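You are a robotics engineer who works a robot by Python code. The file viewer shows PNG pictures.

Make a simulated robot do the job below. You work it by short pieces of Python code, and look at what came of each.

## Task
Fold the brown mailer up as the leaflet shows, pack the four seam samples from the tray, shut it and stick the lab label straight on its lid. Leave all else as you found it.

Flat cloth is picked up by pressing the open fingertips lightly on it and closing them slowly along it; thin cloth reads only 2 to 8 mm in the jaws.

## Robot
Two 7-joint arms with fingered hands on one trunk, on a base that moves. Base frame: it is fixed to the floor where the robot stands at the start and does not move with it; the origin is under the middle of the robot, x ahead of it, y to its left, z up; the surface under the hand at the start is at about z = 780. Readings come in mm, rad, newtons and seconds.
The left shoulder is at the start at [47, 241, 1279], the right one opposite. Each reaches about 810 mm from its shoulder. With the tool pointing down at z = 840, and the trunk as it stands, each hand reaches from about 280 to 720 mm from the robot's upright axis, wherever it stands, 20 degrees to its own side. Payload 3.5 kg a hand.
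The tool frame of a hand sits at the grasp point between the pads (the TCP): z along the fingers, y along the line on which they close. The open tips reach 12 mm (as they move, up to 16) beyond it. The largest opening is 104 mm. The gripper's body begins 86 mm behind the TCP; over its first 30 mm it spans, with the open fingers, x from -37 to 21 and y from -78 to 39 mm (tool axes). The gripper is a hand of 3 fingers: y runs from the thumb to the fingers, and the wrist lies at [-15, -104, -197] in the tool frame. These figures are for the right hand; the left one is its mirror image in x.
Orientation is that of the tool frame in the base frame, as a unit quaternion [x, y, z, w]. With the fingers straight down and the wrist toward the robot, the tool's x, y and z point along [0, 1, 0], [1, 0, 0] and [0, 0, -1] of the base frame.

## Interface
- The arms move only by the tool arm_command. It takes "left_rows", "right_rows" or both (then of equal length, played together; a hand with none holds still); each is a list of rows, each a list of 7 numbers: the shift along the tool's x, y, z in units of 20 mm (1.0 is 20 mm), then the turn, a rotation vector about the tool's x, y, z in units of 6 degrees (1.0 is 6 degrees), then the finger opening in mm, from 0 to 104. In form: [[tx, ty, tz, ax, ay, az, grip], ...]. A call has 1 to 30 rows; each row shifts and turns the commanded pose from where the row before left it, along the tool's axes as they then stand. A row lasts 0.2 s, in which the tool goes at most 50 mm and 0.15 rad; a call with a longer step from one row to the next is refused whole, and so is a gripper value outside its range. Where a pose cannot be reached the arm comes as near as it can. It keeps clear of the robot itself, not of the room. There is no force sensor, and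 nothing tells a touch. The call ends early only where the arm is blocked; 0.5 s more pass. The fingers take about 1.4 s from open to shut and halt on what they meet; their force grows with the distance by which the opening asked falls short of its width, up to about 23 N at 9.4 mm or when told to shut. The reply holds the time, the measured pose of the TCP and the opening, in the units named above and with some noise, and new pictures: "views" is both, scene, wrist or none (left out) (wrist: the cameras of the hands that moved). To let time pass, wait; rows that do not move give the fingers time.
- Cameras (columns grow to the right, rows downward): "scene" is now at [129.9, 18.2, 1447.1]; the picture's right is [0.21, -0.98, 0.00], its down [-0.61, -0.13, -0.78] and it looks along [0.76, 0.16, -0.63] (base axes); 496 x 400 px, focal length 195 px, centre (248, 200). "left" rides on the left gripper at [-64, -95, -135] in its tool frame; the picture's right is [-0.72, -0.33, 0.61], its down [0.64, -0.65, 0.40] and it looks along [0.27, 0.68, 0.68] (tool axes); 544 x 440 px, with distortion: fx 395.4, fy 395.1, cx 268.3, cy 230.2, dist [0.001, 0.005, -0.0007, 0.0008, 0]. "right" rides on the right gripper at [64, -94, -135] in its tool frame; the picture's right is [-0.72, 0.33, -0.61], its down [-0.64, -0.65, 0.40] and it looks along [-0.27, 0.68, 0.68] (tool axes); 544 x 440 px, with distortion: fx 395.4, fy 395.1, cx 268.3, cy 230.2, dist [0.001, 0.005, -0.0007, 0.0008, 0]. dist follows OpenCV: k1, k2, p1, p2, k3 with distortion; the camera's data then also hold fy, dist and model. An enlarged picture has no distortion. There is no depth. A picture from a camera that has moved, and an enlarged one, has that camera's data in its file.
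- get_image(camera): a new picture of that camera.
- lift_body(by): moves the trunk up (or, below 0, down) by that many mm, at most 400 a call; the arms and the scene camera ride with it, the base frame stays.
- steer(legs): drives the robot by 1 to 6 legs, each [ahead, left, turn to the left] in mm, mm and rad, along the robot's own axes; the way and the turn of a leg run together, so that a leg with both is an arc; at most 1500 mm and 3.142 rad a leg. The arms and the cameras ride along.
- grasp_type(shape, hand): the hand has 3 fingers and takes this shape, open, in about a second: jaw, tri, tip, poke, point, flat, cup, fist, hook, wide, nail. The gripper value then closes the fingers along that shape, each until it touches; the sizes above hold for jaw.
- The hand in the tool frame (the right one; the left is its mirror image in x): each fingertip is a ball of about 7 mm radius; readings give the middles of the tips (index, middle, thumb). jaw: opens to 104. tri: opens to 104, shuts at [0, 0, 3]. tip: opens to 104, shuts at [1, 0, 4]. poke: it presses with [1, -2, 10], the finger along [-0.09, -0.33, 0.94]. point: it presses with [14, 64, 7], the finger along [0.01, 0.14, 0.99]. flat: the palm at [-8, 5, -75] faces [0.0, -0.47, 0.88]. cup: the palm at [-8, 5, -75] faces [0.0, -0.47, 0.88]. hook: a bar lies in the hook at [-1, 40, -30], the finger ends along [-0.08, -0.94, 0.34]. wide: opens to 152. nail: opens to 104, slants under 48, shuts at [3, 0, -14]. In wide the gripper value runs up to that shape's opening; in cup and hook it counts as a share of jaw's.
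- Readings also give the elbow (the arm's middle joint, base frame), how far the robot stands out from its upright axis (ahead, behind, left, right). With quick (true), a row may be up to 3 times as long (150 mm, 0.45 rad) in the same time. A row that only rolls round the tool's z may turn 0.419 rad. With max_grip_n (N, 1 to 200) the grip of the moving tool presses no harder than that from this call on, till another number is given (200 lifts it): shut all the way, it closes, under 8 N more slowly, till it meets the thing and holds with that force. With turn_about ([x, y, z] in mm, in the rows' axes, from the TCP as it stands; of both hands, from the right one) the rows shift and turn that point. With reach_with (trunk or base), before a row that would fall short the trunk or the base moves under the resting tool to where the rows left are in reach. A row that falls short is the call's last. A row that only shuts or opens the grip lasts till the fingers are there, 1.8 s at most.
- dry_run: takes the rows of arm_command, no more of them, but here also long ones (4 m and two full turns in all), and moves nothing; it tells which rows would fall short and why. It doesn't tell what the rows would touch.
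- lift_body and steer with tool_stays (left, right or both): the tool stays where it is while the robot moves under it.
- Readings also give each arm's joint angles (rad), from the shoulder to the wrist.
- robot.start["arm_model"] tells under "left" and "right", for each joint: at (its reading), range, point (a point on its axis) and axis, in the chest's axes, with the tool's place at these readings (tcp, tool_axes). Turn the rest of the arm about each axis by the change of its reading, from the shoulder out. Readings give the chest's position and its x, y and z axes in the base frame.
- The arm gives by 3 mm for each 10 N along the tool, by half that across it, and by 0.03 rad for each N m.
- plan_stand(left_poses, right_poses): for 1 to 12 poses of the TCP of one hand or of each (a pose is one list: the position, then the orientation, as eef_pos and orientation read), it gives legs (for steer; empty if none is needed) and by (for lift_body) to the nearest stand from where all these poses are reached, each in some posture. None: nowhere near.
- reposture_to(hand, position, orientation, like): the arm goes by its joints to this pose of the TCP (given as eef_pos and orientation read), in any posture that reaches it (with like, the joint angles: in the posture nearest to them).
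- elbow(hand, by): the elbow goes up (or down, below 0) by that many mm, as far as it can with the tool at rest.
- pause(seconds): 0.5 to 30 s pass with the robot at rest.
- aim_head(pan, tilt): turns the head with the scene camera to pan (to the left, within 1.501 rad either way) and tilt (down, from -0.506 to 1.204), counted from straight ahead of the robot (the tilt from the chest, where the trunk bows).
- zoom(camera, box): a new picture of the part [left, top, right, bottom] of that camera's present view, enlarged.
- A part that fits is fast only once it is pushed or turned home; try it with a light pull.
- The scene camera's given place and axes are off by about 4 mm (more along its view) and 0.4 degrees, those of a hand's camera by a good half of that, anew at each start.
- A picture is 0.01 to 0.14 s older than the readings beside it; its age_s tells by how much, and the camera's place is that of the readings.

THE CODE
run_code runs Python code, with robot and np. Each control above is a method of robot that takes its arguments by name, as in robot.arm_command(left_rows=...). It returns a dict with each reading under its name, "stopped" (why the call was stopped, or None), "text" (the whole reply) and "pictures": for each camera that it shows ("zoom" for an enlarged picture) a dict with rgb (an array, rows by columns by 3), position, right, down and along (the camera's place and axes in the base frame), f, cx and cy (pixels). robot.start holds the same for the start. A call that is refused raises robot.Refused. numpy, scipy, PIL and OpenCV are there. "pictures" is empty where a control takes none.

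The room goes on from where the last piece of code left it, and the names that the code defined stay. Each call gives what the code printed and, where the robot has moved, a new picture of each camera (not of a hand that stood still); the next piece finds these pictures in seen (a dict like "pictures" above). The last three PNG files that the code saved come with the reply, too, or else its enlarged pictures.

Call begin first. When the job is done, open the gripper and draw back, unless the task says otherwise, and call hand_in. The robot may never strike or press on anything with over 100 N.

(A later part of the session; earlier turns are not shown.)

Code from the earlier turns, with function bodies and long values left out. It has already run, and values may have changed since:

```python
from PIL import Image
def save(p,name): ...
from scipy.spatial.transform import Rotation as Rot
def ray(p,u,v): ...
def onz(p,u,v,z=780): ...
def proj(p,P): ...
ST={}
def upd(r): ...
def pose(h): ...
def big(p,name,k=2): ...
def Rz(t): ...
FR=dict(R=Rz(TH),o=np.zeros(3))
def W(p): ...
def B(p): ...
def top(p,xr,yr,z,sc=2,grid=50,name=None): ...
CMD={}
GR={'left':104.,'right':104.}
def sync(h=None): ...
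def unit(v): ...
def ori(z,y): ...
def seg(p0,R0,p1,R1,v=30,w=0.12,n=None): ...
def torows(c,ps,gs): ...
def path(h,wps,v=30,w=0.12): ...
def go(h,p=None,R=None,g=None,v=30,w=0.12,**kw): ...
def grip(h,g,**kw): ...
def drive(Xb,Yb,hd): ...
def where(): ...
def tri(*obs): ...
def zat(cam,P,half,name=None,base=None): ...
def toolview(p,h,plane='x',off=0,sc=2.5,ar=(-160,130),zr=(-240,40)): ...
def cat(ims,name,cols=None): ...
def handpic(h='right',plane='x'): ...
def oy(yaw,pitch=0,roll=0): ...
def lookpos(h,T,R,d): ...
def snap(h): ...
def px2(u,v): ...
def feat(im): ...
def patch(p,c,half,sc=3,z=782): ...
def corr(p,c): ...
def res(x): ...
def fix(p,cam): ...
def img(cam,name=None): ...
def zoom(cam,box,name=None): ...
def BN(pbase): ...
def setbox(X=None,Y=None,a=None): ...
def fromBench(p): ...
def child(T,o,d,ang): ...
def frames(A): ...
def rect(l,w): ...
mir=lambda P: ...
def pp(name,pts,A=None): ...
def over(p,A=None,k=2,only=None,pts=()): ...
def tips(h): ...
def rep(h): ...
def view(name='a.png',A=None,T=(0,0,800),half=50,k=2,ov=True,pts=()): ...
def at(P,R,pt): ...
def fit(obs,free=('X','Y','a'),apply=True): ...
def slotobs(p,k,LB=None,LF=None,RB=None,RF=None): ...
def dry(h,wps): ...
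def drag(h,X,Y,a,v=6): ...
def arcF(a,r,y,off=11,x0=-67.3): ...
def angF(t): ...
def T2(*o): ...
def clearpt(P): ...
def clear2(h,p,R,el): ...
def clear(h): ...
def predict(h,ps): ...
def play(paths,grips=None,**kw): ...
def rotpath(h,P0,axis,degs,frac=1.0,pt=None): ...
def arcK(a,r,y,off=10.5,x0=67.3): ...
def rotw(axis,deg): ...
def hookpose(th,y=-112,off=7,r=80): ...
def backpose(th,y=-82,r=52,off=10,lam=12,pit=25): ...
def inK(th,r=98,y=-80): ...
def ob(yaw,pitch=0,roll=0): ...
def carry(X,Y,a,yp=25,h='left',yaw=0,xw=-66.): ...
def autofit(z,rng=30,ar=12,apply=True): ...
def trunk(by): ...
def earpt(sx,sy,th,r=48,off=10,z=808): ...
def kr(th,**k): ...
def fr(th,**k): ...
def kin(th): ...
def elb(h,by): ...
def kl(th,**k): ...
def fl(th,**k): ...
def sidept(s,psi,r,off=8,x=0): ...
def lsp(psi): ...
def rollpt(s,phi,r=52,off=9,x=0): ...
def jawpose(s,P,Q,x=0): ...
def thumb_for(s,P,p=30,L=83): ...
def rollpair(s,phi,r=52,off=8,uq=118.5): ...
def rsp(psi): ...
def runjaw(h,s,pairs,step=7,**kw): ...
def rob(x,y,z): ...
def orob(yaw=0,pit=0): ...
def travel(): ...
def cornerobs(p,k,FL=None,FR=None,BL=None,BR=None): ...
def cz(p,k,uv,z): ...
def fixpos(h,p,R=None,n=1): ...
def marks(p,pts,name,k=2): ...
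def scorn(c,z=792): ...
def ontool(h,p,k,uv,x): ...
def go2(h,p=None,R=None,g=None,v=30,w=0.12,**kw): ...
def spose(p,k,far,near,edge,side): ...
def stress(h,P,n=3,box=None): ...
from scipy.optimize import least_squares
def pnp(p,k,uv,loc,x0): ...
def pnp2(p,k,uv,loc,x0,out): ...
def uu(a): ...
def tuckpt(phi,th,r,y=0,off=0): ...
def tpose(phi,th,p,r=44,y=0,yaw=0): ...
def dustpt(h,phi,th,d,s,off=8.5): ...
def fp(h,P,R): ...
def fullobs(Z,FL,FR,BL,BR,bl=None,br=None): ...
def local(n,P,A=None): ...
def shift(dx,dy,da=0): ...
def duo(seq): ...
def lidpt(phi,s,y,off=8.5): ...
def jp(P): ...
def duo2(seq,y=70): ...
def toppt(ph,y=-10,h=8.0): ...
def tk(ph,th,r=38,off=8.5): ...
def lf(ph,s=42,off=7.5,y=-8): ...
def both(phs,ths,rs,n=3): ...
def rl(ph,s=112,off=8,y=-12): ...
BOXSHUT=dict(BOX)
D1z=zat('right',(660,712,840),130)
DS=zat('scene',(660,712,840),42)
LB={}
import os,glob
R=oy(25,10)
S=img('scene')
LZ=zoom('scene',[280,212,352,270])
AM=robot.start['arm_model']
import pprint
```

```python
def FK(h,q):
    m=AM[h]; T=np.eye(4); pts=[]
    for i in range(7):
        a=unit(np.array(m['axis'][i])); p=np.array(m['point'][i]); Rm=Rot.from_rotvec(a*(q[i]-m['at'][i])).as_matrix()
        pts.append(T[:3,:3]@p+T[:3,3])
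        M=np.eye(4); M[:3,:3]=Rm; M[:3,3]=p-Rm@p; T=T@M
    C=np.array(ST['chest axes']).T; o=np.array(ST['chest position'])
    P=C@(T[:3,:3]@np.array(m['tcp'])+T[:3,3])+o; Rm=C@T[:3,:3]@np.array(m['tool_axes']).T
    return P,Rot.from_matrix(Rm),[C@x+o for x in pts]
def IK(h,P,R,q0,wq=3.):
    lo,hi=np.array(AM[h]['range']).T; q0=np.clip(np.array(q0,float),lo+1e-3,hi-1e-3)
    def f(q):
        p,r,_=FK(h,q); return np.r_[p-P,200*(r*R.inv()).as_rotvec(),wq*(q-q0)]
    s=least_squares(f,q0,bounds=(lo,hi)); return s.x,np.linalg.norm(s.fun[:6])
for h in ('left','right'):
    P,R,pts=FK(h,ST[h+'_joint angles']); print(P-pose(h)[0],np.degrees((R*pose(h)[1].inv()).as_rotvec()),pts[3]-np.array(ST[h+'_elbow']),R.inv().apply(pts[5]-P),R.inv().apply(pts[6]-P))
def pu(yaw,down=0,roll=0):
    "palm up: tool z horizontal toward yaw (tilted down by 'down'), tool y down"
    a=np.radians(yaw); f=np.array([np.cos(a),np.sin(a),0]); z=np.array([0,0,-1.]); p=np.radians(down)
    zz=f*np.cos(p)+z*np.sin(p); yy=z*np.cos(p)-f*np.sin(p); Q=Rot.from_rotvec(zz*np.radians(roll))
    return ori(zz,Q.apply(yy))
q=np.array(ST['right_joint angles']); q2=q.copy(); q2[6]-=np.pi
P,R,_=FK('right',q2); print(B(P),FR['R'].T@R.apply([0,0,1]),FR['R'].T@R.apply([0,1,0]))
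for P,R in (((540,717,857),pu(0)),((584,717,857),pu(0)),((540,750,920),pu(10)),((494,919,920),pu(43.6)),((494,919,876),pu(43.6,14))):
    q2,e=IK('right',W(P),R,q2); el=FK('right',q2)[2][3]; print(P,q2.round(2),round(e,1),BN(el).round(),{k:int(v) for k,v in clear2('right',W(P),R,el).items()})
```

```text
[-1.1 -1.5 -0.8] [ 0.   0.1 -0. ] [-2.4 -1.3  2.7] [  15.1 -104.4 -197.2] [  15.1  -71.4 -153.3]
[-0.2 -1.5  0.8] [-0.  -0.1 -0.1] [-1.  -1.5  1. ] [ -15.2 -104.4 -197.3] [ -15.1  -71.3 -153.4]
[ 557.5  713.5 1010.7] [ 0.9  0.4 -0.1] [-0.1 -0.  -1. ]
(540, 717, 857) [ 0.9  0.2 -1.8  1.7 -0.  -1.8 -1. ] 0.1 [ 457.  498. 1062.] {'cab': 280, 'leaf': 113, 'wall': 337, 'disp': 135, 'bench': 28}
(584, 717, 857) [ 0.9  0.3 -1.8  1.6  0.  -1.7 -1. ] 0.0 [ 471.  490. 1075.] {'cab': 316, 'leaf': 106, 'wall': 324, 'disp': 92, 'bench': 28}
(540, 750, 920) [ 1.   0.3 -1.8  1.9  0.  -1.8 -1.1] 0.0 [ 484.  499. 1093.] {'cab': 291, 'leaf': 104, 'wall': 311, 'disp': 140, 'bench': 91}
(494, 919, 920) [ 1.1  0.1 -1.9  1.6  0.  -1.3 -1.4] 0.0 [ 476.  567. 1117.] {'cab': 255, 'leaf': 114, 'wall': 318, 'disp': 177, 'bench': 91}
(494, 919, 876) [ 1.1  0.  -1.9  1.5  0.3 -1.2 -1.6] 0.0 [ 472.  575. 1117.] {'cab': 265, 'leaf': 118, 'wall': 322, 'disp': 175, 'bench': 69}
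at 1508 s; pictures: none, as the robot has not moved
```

```python
upd(robot.grasp_type(shape='jaw',hand='right')); GR['right']=104; sync('right')
grip('right',30)
q=np.array(ST['right_joint angles']); P0,R0,pts=FK('right',q); ax=unit(pts[6]-pts[5]); Pn,Rn=CMD['right']
a7=(FK('right',q+np.r_[0,0,0,0,0,0,0.1])[1]*R0.inv()).as_rotvec()/0.1
ps=[]
for t in np.linspace(0,-np.pi,27)[1:]:
    Q=Rot.from_rotvec(a7*t); ps.append((pts[5]+Q.apply(Pn-pts[5]),Q*Rn))
print(predict('right',ps), min(B(p)[2] for p,_ in ps))
play({'right':ps},{'right':30})
print(ST['right_joint angles'])
```

```text
right at [500.2 722.2 958.3] err [0. 0. 0.] rot [0. 0. 0.] grip 31.4 elb [ 527.  413. 1164.] {}
{'cab': np.float64(353.7139196696839), 'leaf': np.float64(115.56960599682495), 'wall': np.float64(267.9856800909056), 'disp': np.float64(174.25854170626232), 'bench': np.float64(189.03159653404316)} 955.6295786583796
right at [ 560.1  713.5 1012.5] err [1.1 1.  1.6] rot [ 0.1 -0.3  0.1] grip 30.8 elb [ 547.  474. 1283.] {}
[1.751, 0.443, -2.262, 2.347, 0.417, -1.499, -0.915]
at 1517 s; pictures: scene, right
```

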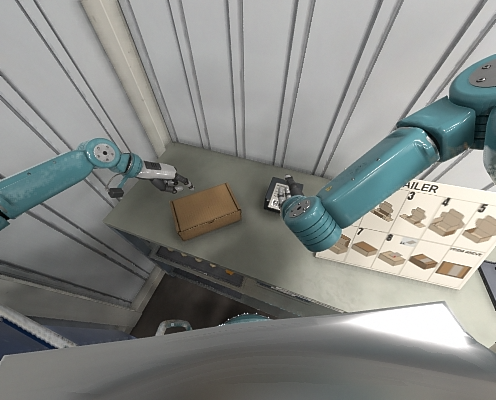

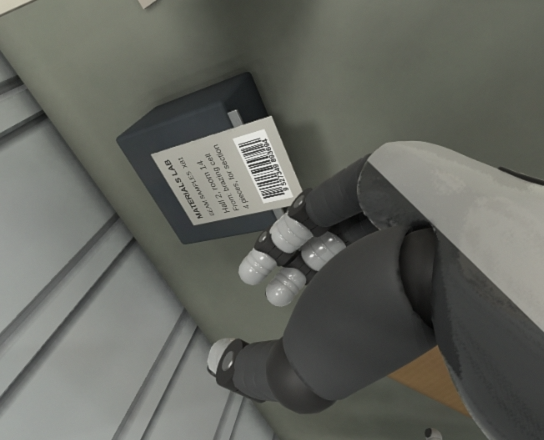

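```python
D2=img('right')
RL=pu(0.5)
play({'right':path('right',[((520,717,950),pu(4)),((528,717,880),RL),((535,717,857),RL)],v=20)},{'right':30})
print(ST['right_joint angles'],tips('right'),ST['right_fingertips'])
Rl=oy(-52,20); Pl=lookpos('left',(590,720,857),Rl,400); print(Pl)
play({'left':path('left',[((Pl[0],Pl[1],max(Pl[2],905)),Rl)],v=20)},{'left':None})
D3=img('right'); LC=[LB[k] for k in('LFL','LFR','LBR','LBL','barL','barR')]
marks(D3,LC+list(tips('right')),'a.png')
D3l=zat('left',(580,717,857),110); marks(D3l,LC+list(tips('right')),'b.png')
marks(D2,LC,'c.png')
```

```text
right at [535.4 716.8 856.5] err [ 0.4 -0.2 -0.5] rot [ 0.2 -0.  -0.1] grip 30.8 elb [ 479.  546. 1112.] {'bench': 27}
[1.136, 0.14, -2.161, 1.684, 0.264, -1.763, -0.709] [[539.3 710.7 834.2]
 [537.8 728.8 834.4]
 [536.5 716.8 879.8]] [[6.1, 22.3, 3.8], [-12.0, 22.1, 2.5], [0.1, -23.3, 1.2]]
[538.5 950.7 954.6]
left at [538.4 951.1 954.3] err [-0.2  0.4 -0.3] rot [ 0.3  0.1 -0.2] grip 0.0 elb [ 171. 1115. 1135.] {}
at 1521 s; pictures: scene, right, left, a.png, b.png, c.png
```

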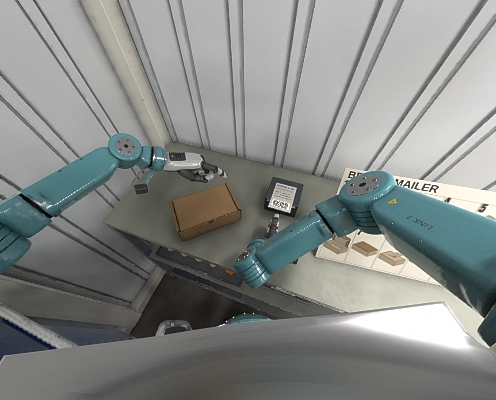

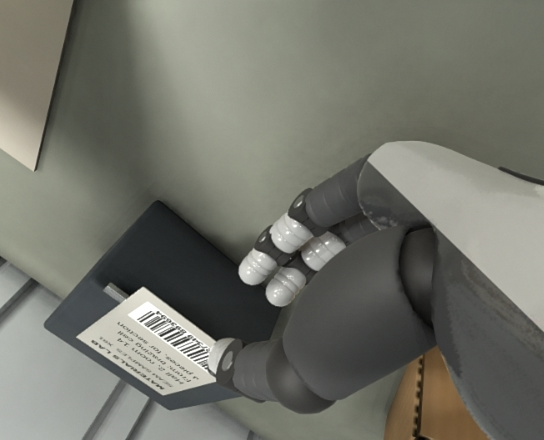

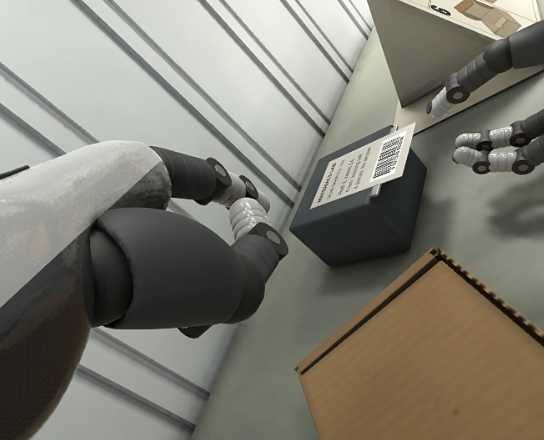

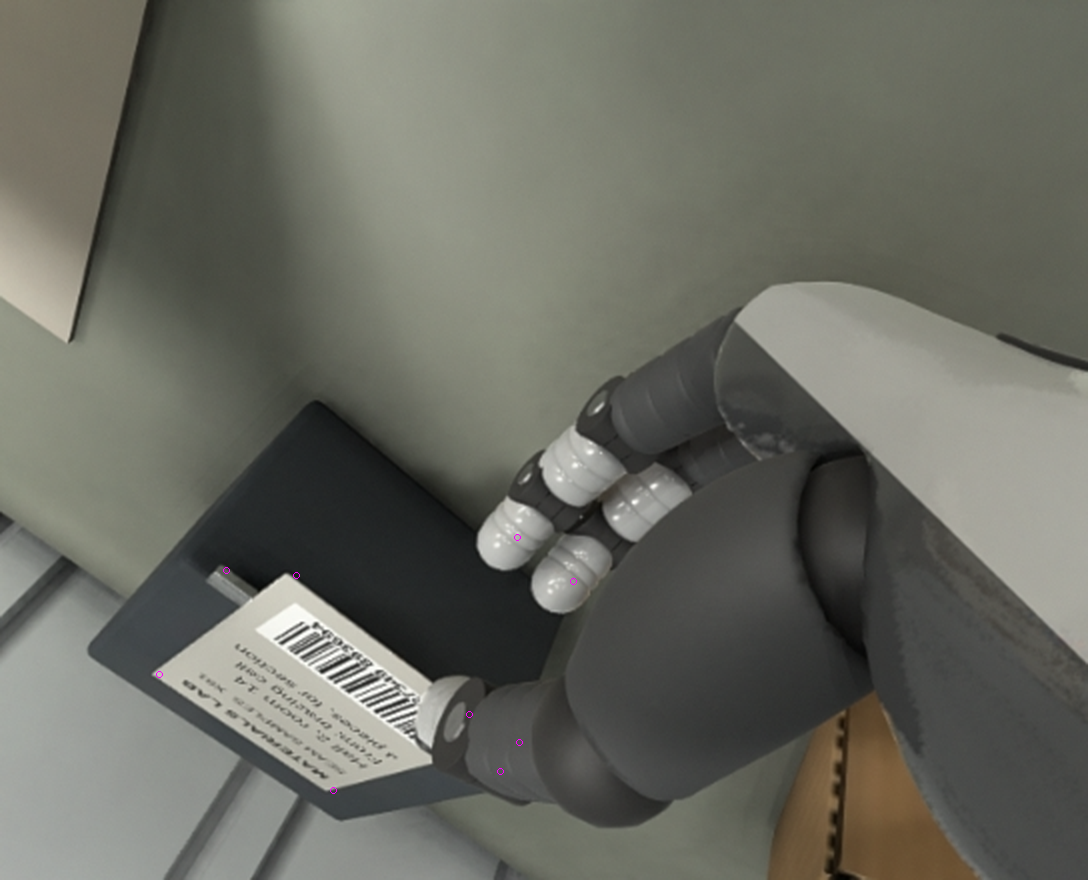

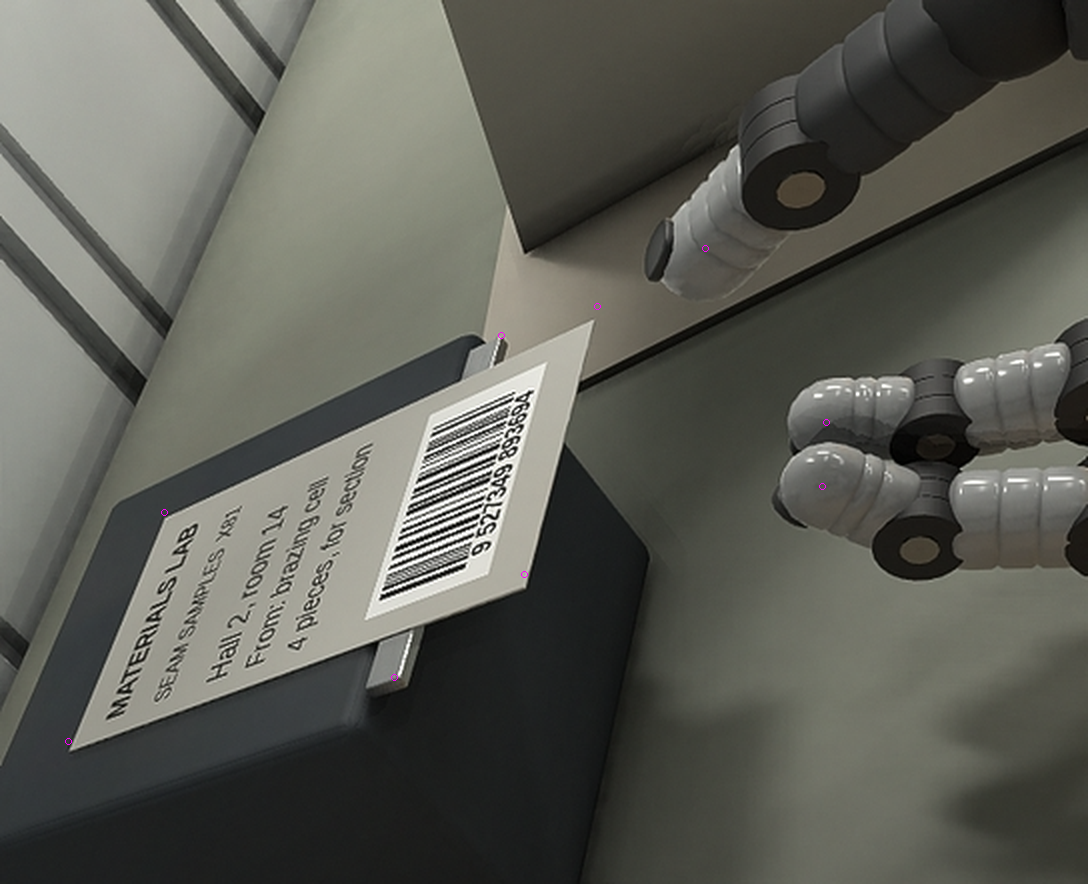

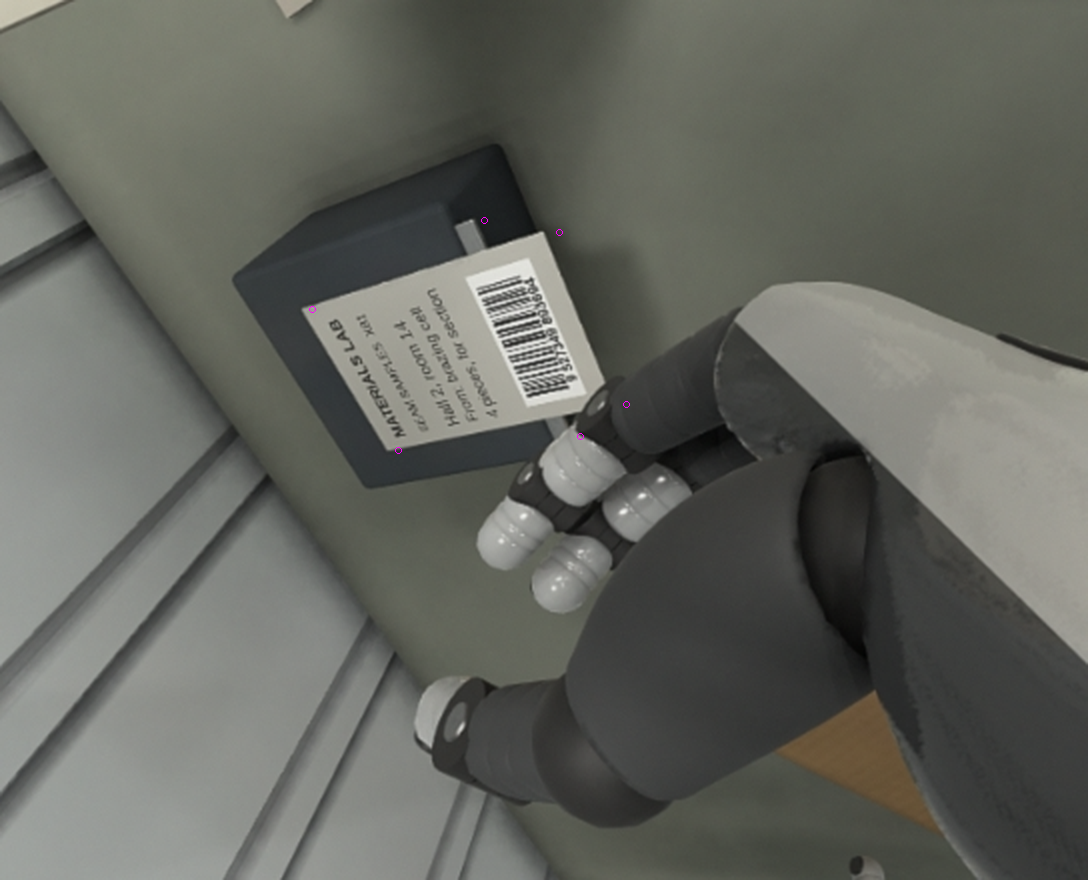

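```python
a=T2((D3,2,290,573),(D3l,2,594,320)); T2((D3,2,290,573),(D3l,2,594,320),(D1z,2,524,685),(DS,2,506,638))
b=T2((D3,2,153,676),(D3l,2,168,518)); c=T2((D3,2,329,791),(D3l,2,71,751))
d=T2((D3l,2,526,588),(D1z,2,76,270)); T2((D3,2,220,566),(D3l,2,503,337))
T2((D3,2,290,573),(D2,2,543,232)); T2((D3,2,290,573),(D1z,2,524,685))
```

```text
(array([579.3, 678.4, 855.5]), array([0.9, 0.9]))
(array([578.5, 679. , 855.8]), array([1.4, 0.6, 0.8, 0.8]))
(array([692.2, 679.7, 856.1]), array([1.7, 1.7]))
(array([691.8, 755.6, 855.5]), array([1.5, 1.5]))
(array([577.7, 755.6, 855.3]), array([0.7, 0.7]))
(array([603.6, 666.2, 853.6]), array([0.5, 0.5]))
(array([583.2, 678.6, 854.4]), array([0.2, 0.2]))
(array([580.6, 679.1, 855.2]), array([1., 1.]))
at 1521 s; pictures: none, as the robot has not moved
```

```python
sync('right')
play({'right':path('right',[((570,717,855),RL),((586,717,855),RL)],v=10)},{'right':30})
play({'right':[CMD['right']]*2},{'right':14})
print(tips('right'))
LC=[np.array(x) for x in ((578.3,755.3,855.5),(578.8,679,855.5),(692,679.8,855.7),(691.6,755.6,855.7))]
D3=img('right'); marks(D3,LC+list(tips('right')),'a.png')
D3l=zat('left',(590,717,857),100); marks(D3l,LC+list(tips('right')),'b.png')
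```

```text
right at [588.8 718.5 854.2] err [ 2.8  1.5 -0.8] rot [ 0.1 -0.1  0. ] grip 30.8 elb [ 497.  526. 1116.] {'bench': 25}
right at [588.4 718.7 854.3] err [ 2.4  1.7 -0.7] rot [ 0.2 -0.3  0. ] grip 14.7 elb [ 497.  526. 1116.] {'bench': 25}
[[592.9 712.8 840.8]
 [593.  730.3 841.4]
 [590.2 718.1 866.6]]
at 1524 s; pictures: scene, right, a.png, b.png
```

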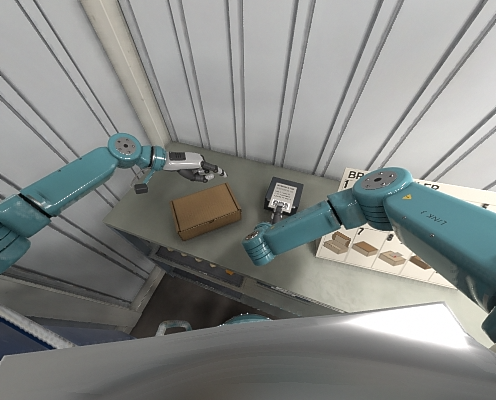

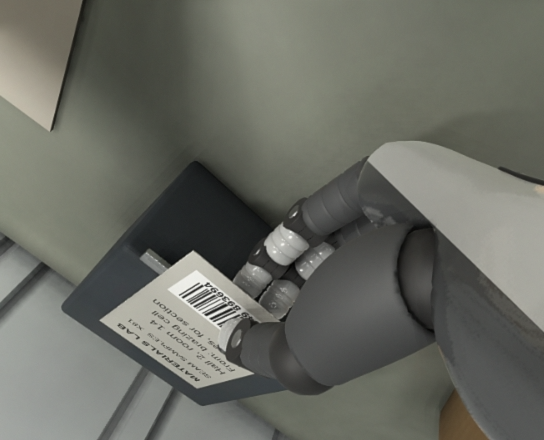

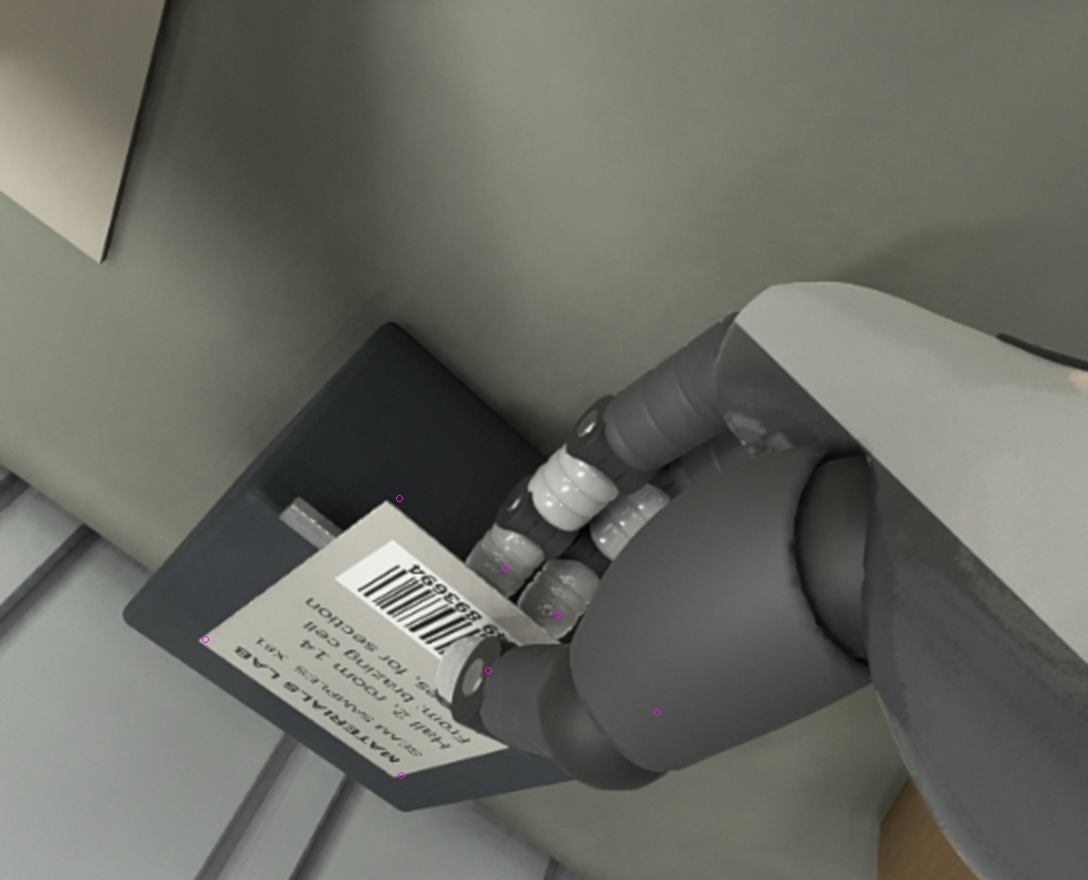

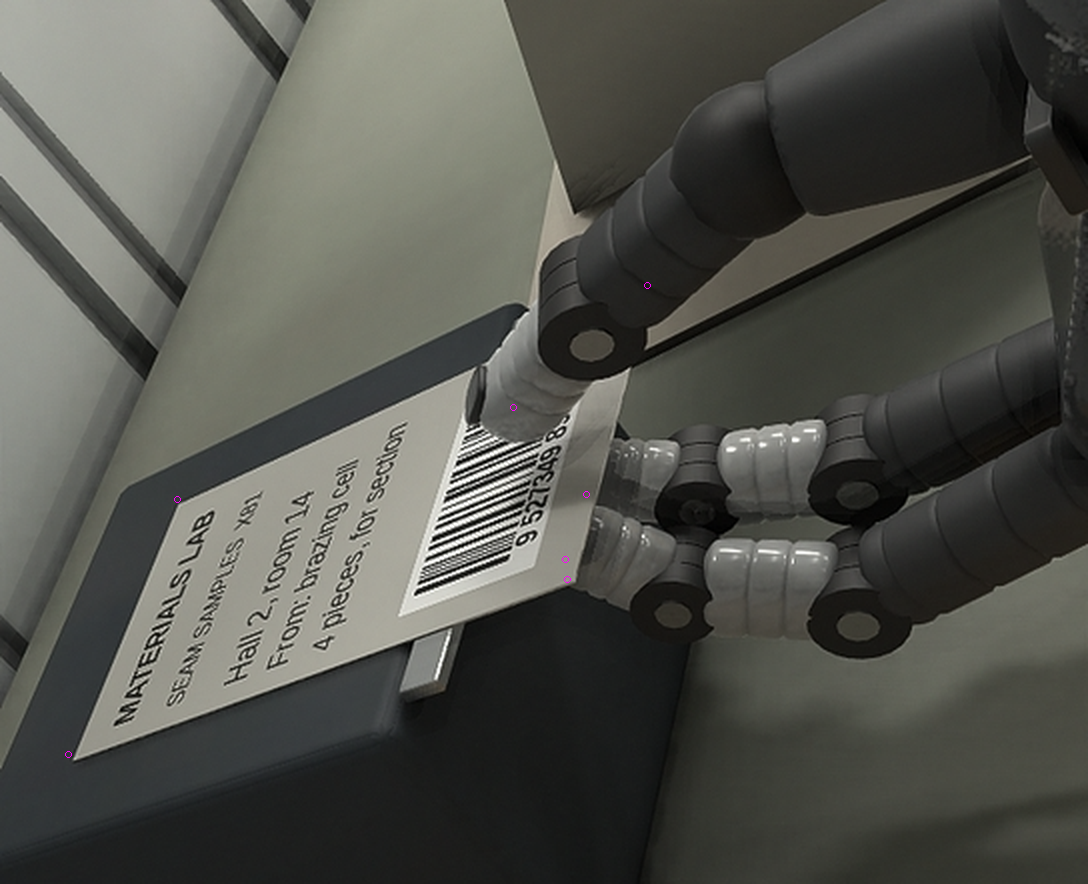

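```python
go('right',(584.8,716,856),RL,g=14,v=5)
grip('right',0,max_grip_n=12)
print(tips('right'),ST['right_fingertips'])
D4=img('right'); marks(D4,LC,'a.png')
D4l=zat('left',(590,717,857),100); marks(D4l,LC,'b.png')
```

```text
right at [587.  715.7 856.5] err [ 2.2 -0.3  0.5] rot [ 0.1 -0.2 -0.1] grip 14.2 elb [ 496.  525. 1117.] {'bench': 27}
right at [587.1 715.7 856.5] err [ 2.3 -0.3  0.5] rot [ 0.3 -0.1 -0. ] grip 0.1 elb [ 496.  525. 1117.] {'bench': 27}
[[589.8 708.9 852.9]
 [590.  726.5 851.8]
 [588.9 715.  864.1]] [[6.8, 3.6, 2.6], [-10.8, 4.7, 3.0], [0.7, -7.6, 1.8]]
at 1526 s; pictures: scene, right, a.png, b.png
```

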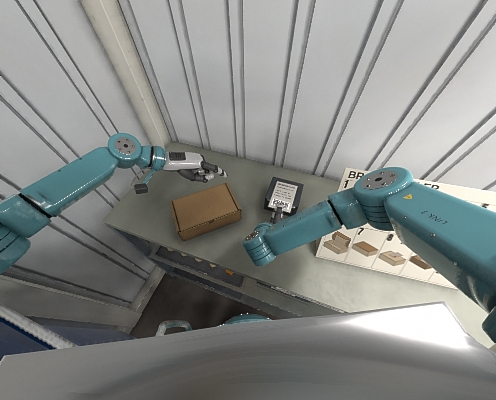

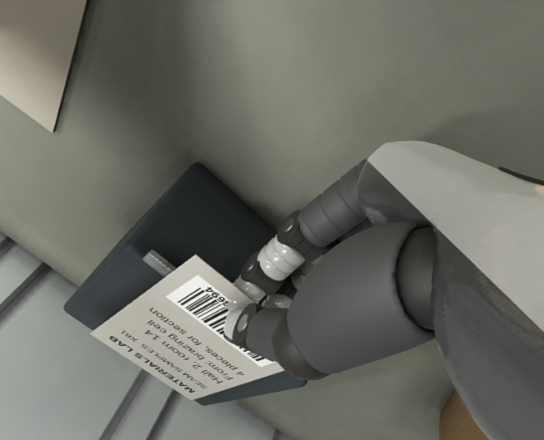

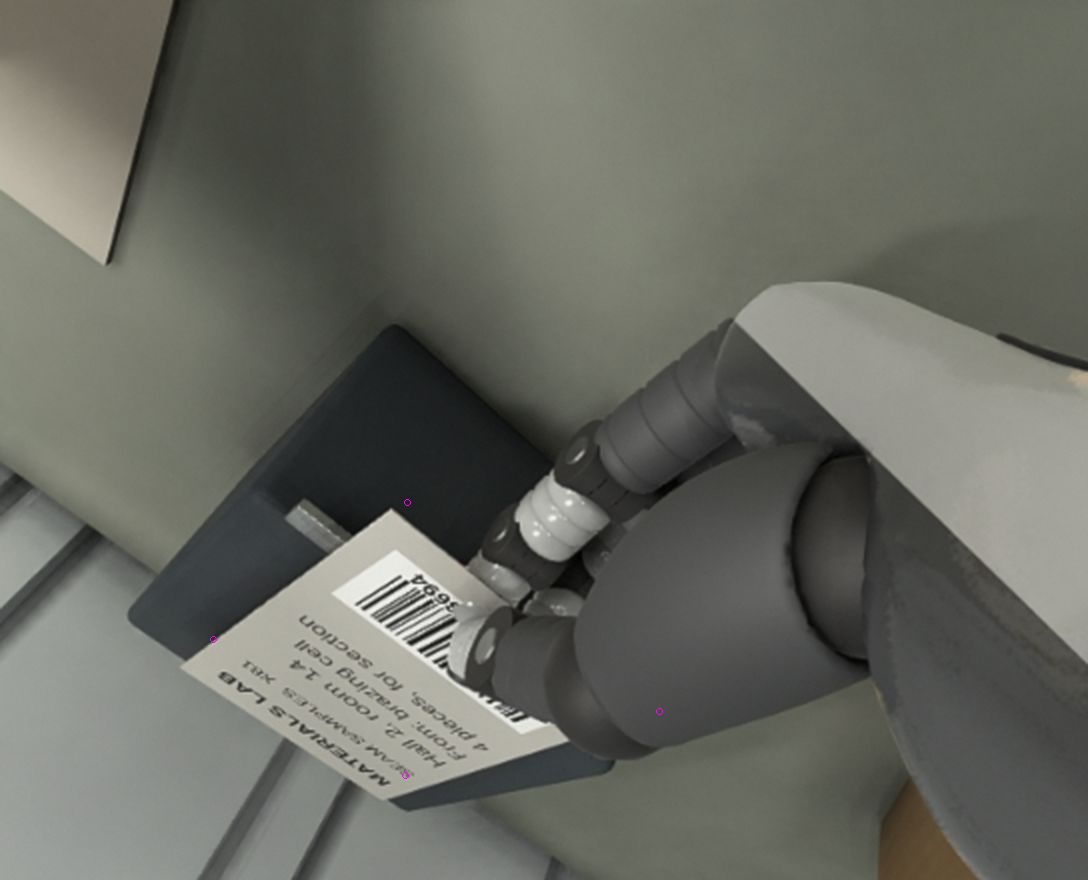

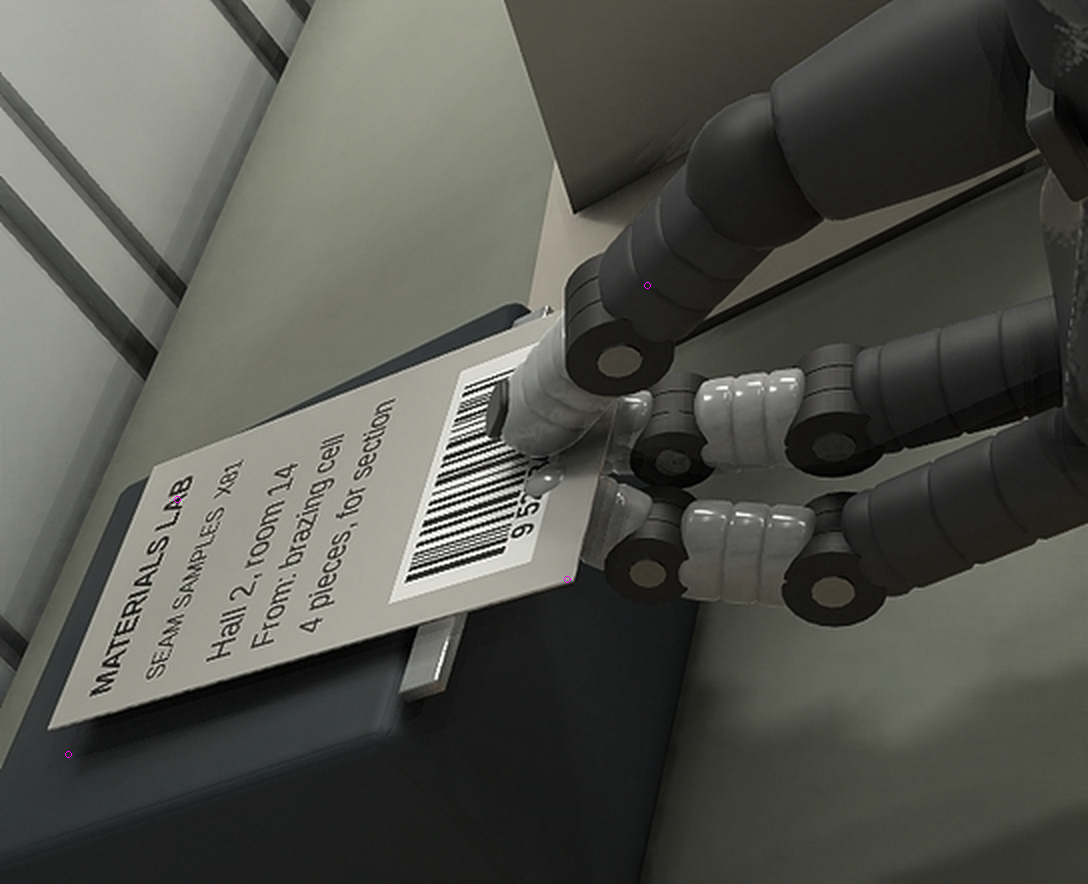

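```python
go('right',(582,716,885),RL,g=0,v=8)
print(ST['right_fingertips'])
D5=img('right'); over(D5,only=[]).save('a.png')
D5z=zat('right',(630,717,890),150); over(D5z,only=[]).save('b.png')
D5l=zat('left',(615,717,890),110); over(D5l,only=[]).save('c.png')
```

```text
right at [582.8 714.  885.4] err [ 0.8 -2.   0.4] rot [ 0.1 -0.2 -0. ] grip 0.1 elb [ 507.  518. 1130.] {}
[[5.7, 2.6, 2.9], [-10.8, 4.7, 3.0], [0.7, -7.6, 1.8]]
at 1527 s; pictures: scene, right, a.png, b.png, c.png
```

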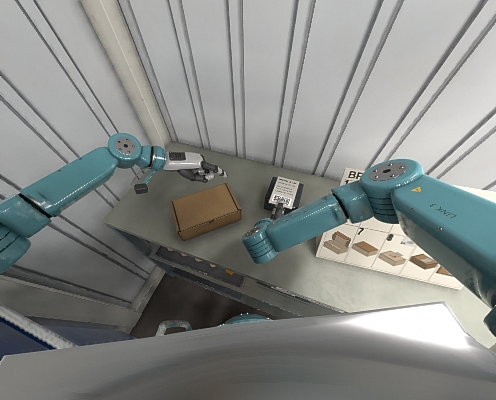

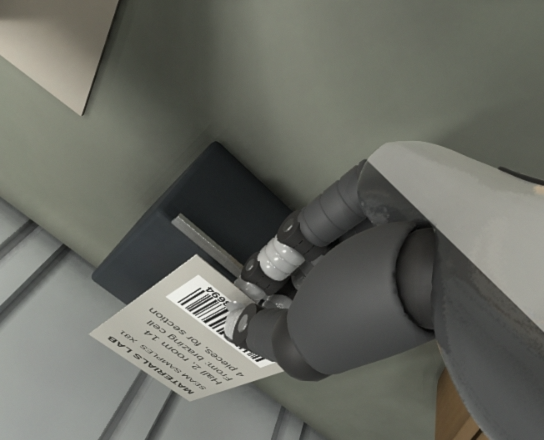

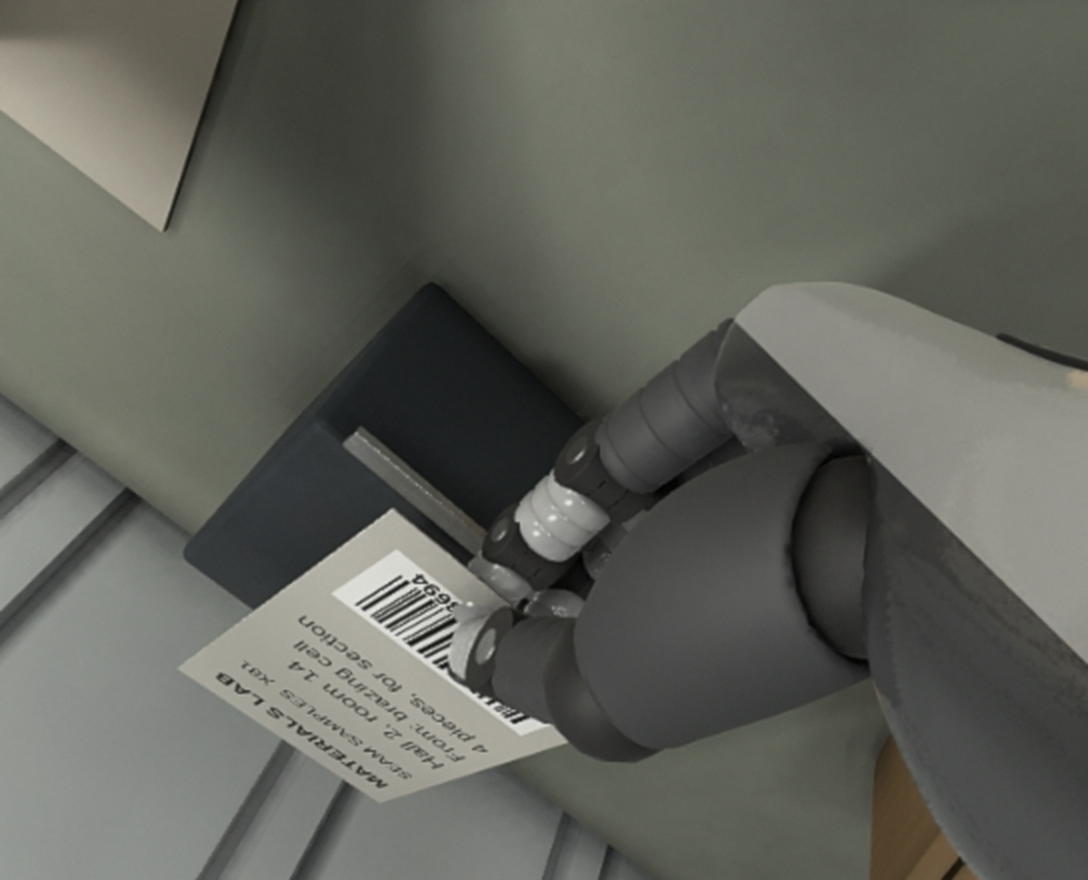

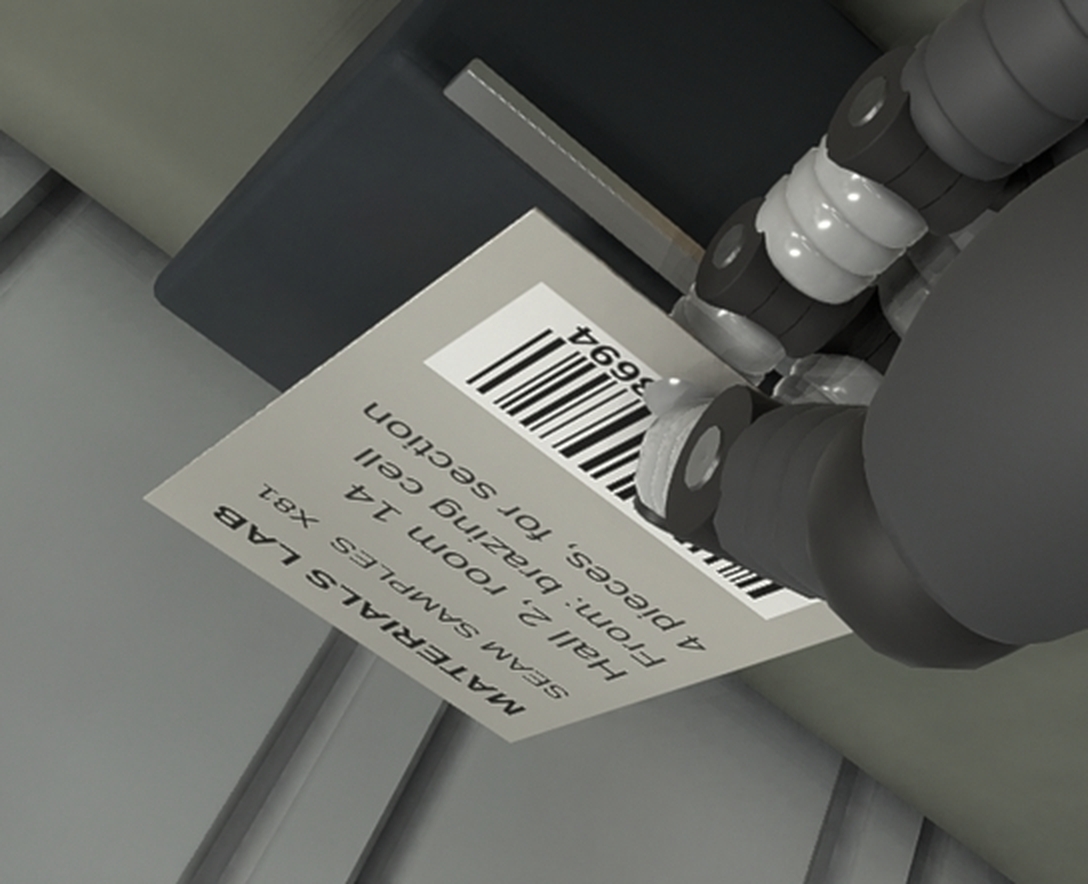

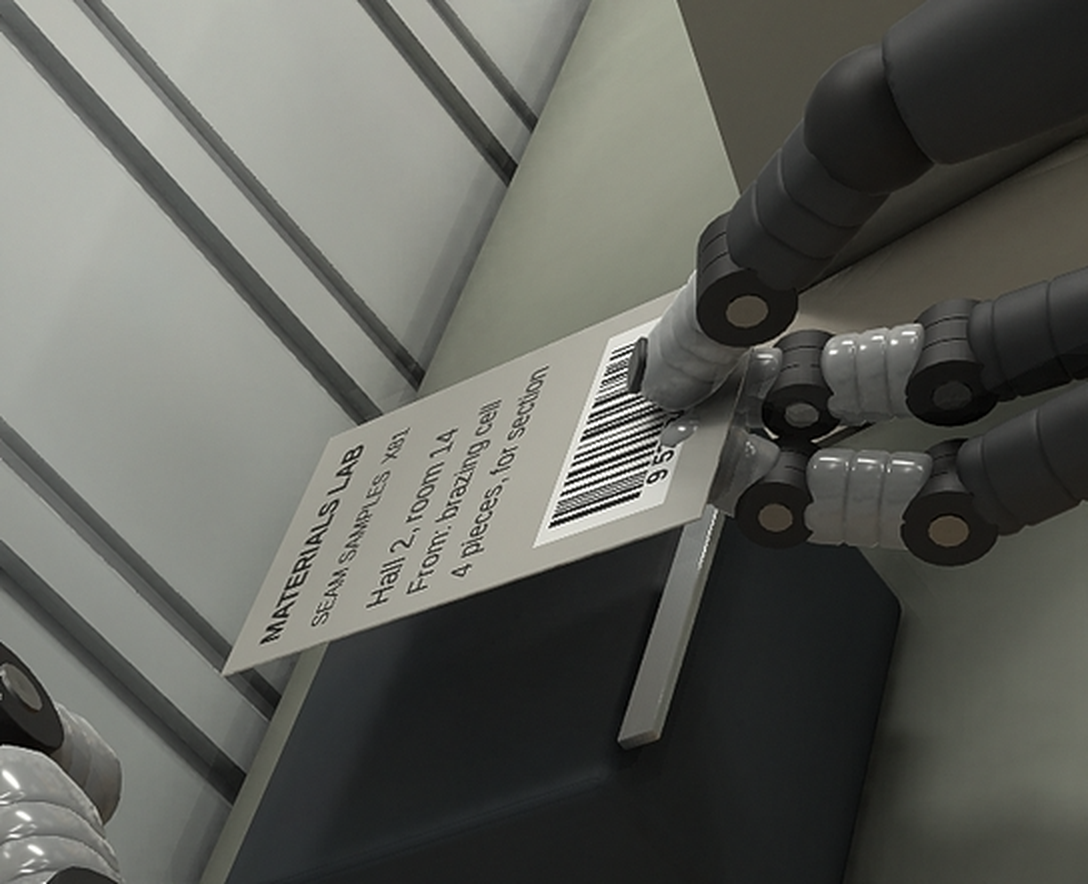

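```python
LL,LW=113.8,76.0
LOC={'FL':(-LL/2,LW/2,0),'FR':(-LL/2,-LW/2,0),'BR':(LL/2,-LW/2,0),'BL':(LL/2,LW/2,0)}
def fitlab(obs,x0):
    def f(q):
        Rr=Rot.from_euler('ZYX',q[3:],degrees=True)
        return np.concatenate([(proj(p,W(Rr.apply(LOC[n])+q[:3]))+0.5)*2-np.array([u,v]) for p,n,u,v in obs])
    s=least_squares(f,x0); print('label centre',s.x[:3],'yaw,pitch(down),roll',s.x[3:],'res',s.fun.round())
    return W(s.x[:3]),Rot.from_matrix(FR['R'])*Rot.from_euler('ZYX',s.x[3:],degrees=True)
Pc,Rc=fitlab([(D5z,'FR',535,207),(D5z,'BR',143,497),(D5z,'BL',512,743),(D5l,'BR',331,437),(D5l,'BL',222,676),(D5l,'FL',703,518)],[630,715,890,0,-5,0])
Pt,Rt=pose('right'); LT=(Rt.inv().apply(Pc-Pt),Rt.inv()*Rc); print(LT[0],[ (LT[0]+LT[1].apply(v)).round(1) for v in LOC.values()])
Pc2,Rc2=fitlab([(D5z,'FR',535,207),(D5z,'BR',143,497),(D5z,'BL',512,743)],[630,715,890,0,-5,0])
print('DIP',ontool('right',D5z,2,(730,250),14),ontool('right',D5l,2,(775,517),-19),'PIP',ontool('right',D5z,2,(868,100),15),ontool('right',D5l,2,(950,530),-20))
```

```text
label centre [632.2 714.5 889.5] yaw,pitch(down),roll [-0.2 -4.8 -2.1] res [ 3. -3.  0.  1.  6. -7. -6. -3. -3. -3. -6. -3.]
[ 0.1 -4.1 49.4] [array([-38.8,   2. ,  -6.6]), array([37.1, -0.8, -8. ]), array([ 38.9, -10.1, 105.4]), array([-37. ,  -7.4, 106.8])]
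label centre [633.2 714.6 890. ] yaw,pitch(down),roll [-0.4 -4.6 -0.9] res [0. 0. 0. 0. 0. 0.]
DIP [14.  12.9 -6.6] [-19.   21.   -5.8] PIP [ 15.   27.1 -26.8] [-20.   36.6 -30.9]
at 1527 s; pictures: none, as the robot has not moved
```

```python
setbox(**BOXSHUT)
LP=oy(-85,0); RT=oy(35,8)
play({'left':path('left',[fp('left',(60,20,935),LP)],v=25)},{'left':None})
def labpose(far,yaw=0,tilt=17,roll=0):
    "TCP pose for label with far-edge middle at 'far' (work frame)"
    Rl=Rot.from_matrix(FR['R'])*Rot.from_euler('ZYX',[yaw,tilt,roll],degrees=True)
    Pc=W(far)-Rl.apply([LL/2,0,0]); Rt=Rl*LT[1].inv(); return (B(Pc-Rt.apply(LT[0])),Rt)
LT=(Rt.inv().apply((Pc+Pc2)/2-Pt),Rt.inv()*Rot.concatenate([Rc,Rc2]).mean())
hv=labpose((59.4,-20,885)); print(hv[0],labpose((59.4,-20,852))[0])
p1_=B(CMD['right'][0])+[0,0,50]
play({'right':path('right',[(p1_,CMD['right'][1]),(hv[0]+[0,-30,15],hv[1]),hv],v=15,w=0.07)},{'right':0})
print(ST['right_fingertips'])
E1=img('right'); over(E1).save('a.png')
E1l=img('left'); over(E1l).save('b.png')
E1s=view('c.png',T=(0,0,860),half=50)
```

```text
left at [ 69.4  84.6 935.5] err [0.4 1.7 0.1] rot [-0.2  0.2 -0.5] grip 0.0 elb [ 157. 1143. 1172.] {}
[-43.  -20.8 916. ] [-43.  -20.8 883. ]
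right at [-44.  -23.1 918.5] err [-1.  -2.3  2.5] rot [0.2 0.  0.2] grip 0.1 elb [ 502.  591. 1185.] {}
[[5.5, 3.6, 3.8], [-10.8, 4.7, 3.0], [0.7, -7.6, 1.8]]
at 1534 s; pictures: scene, right, left, a.png, b.png, c.png
```

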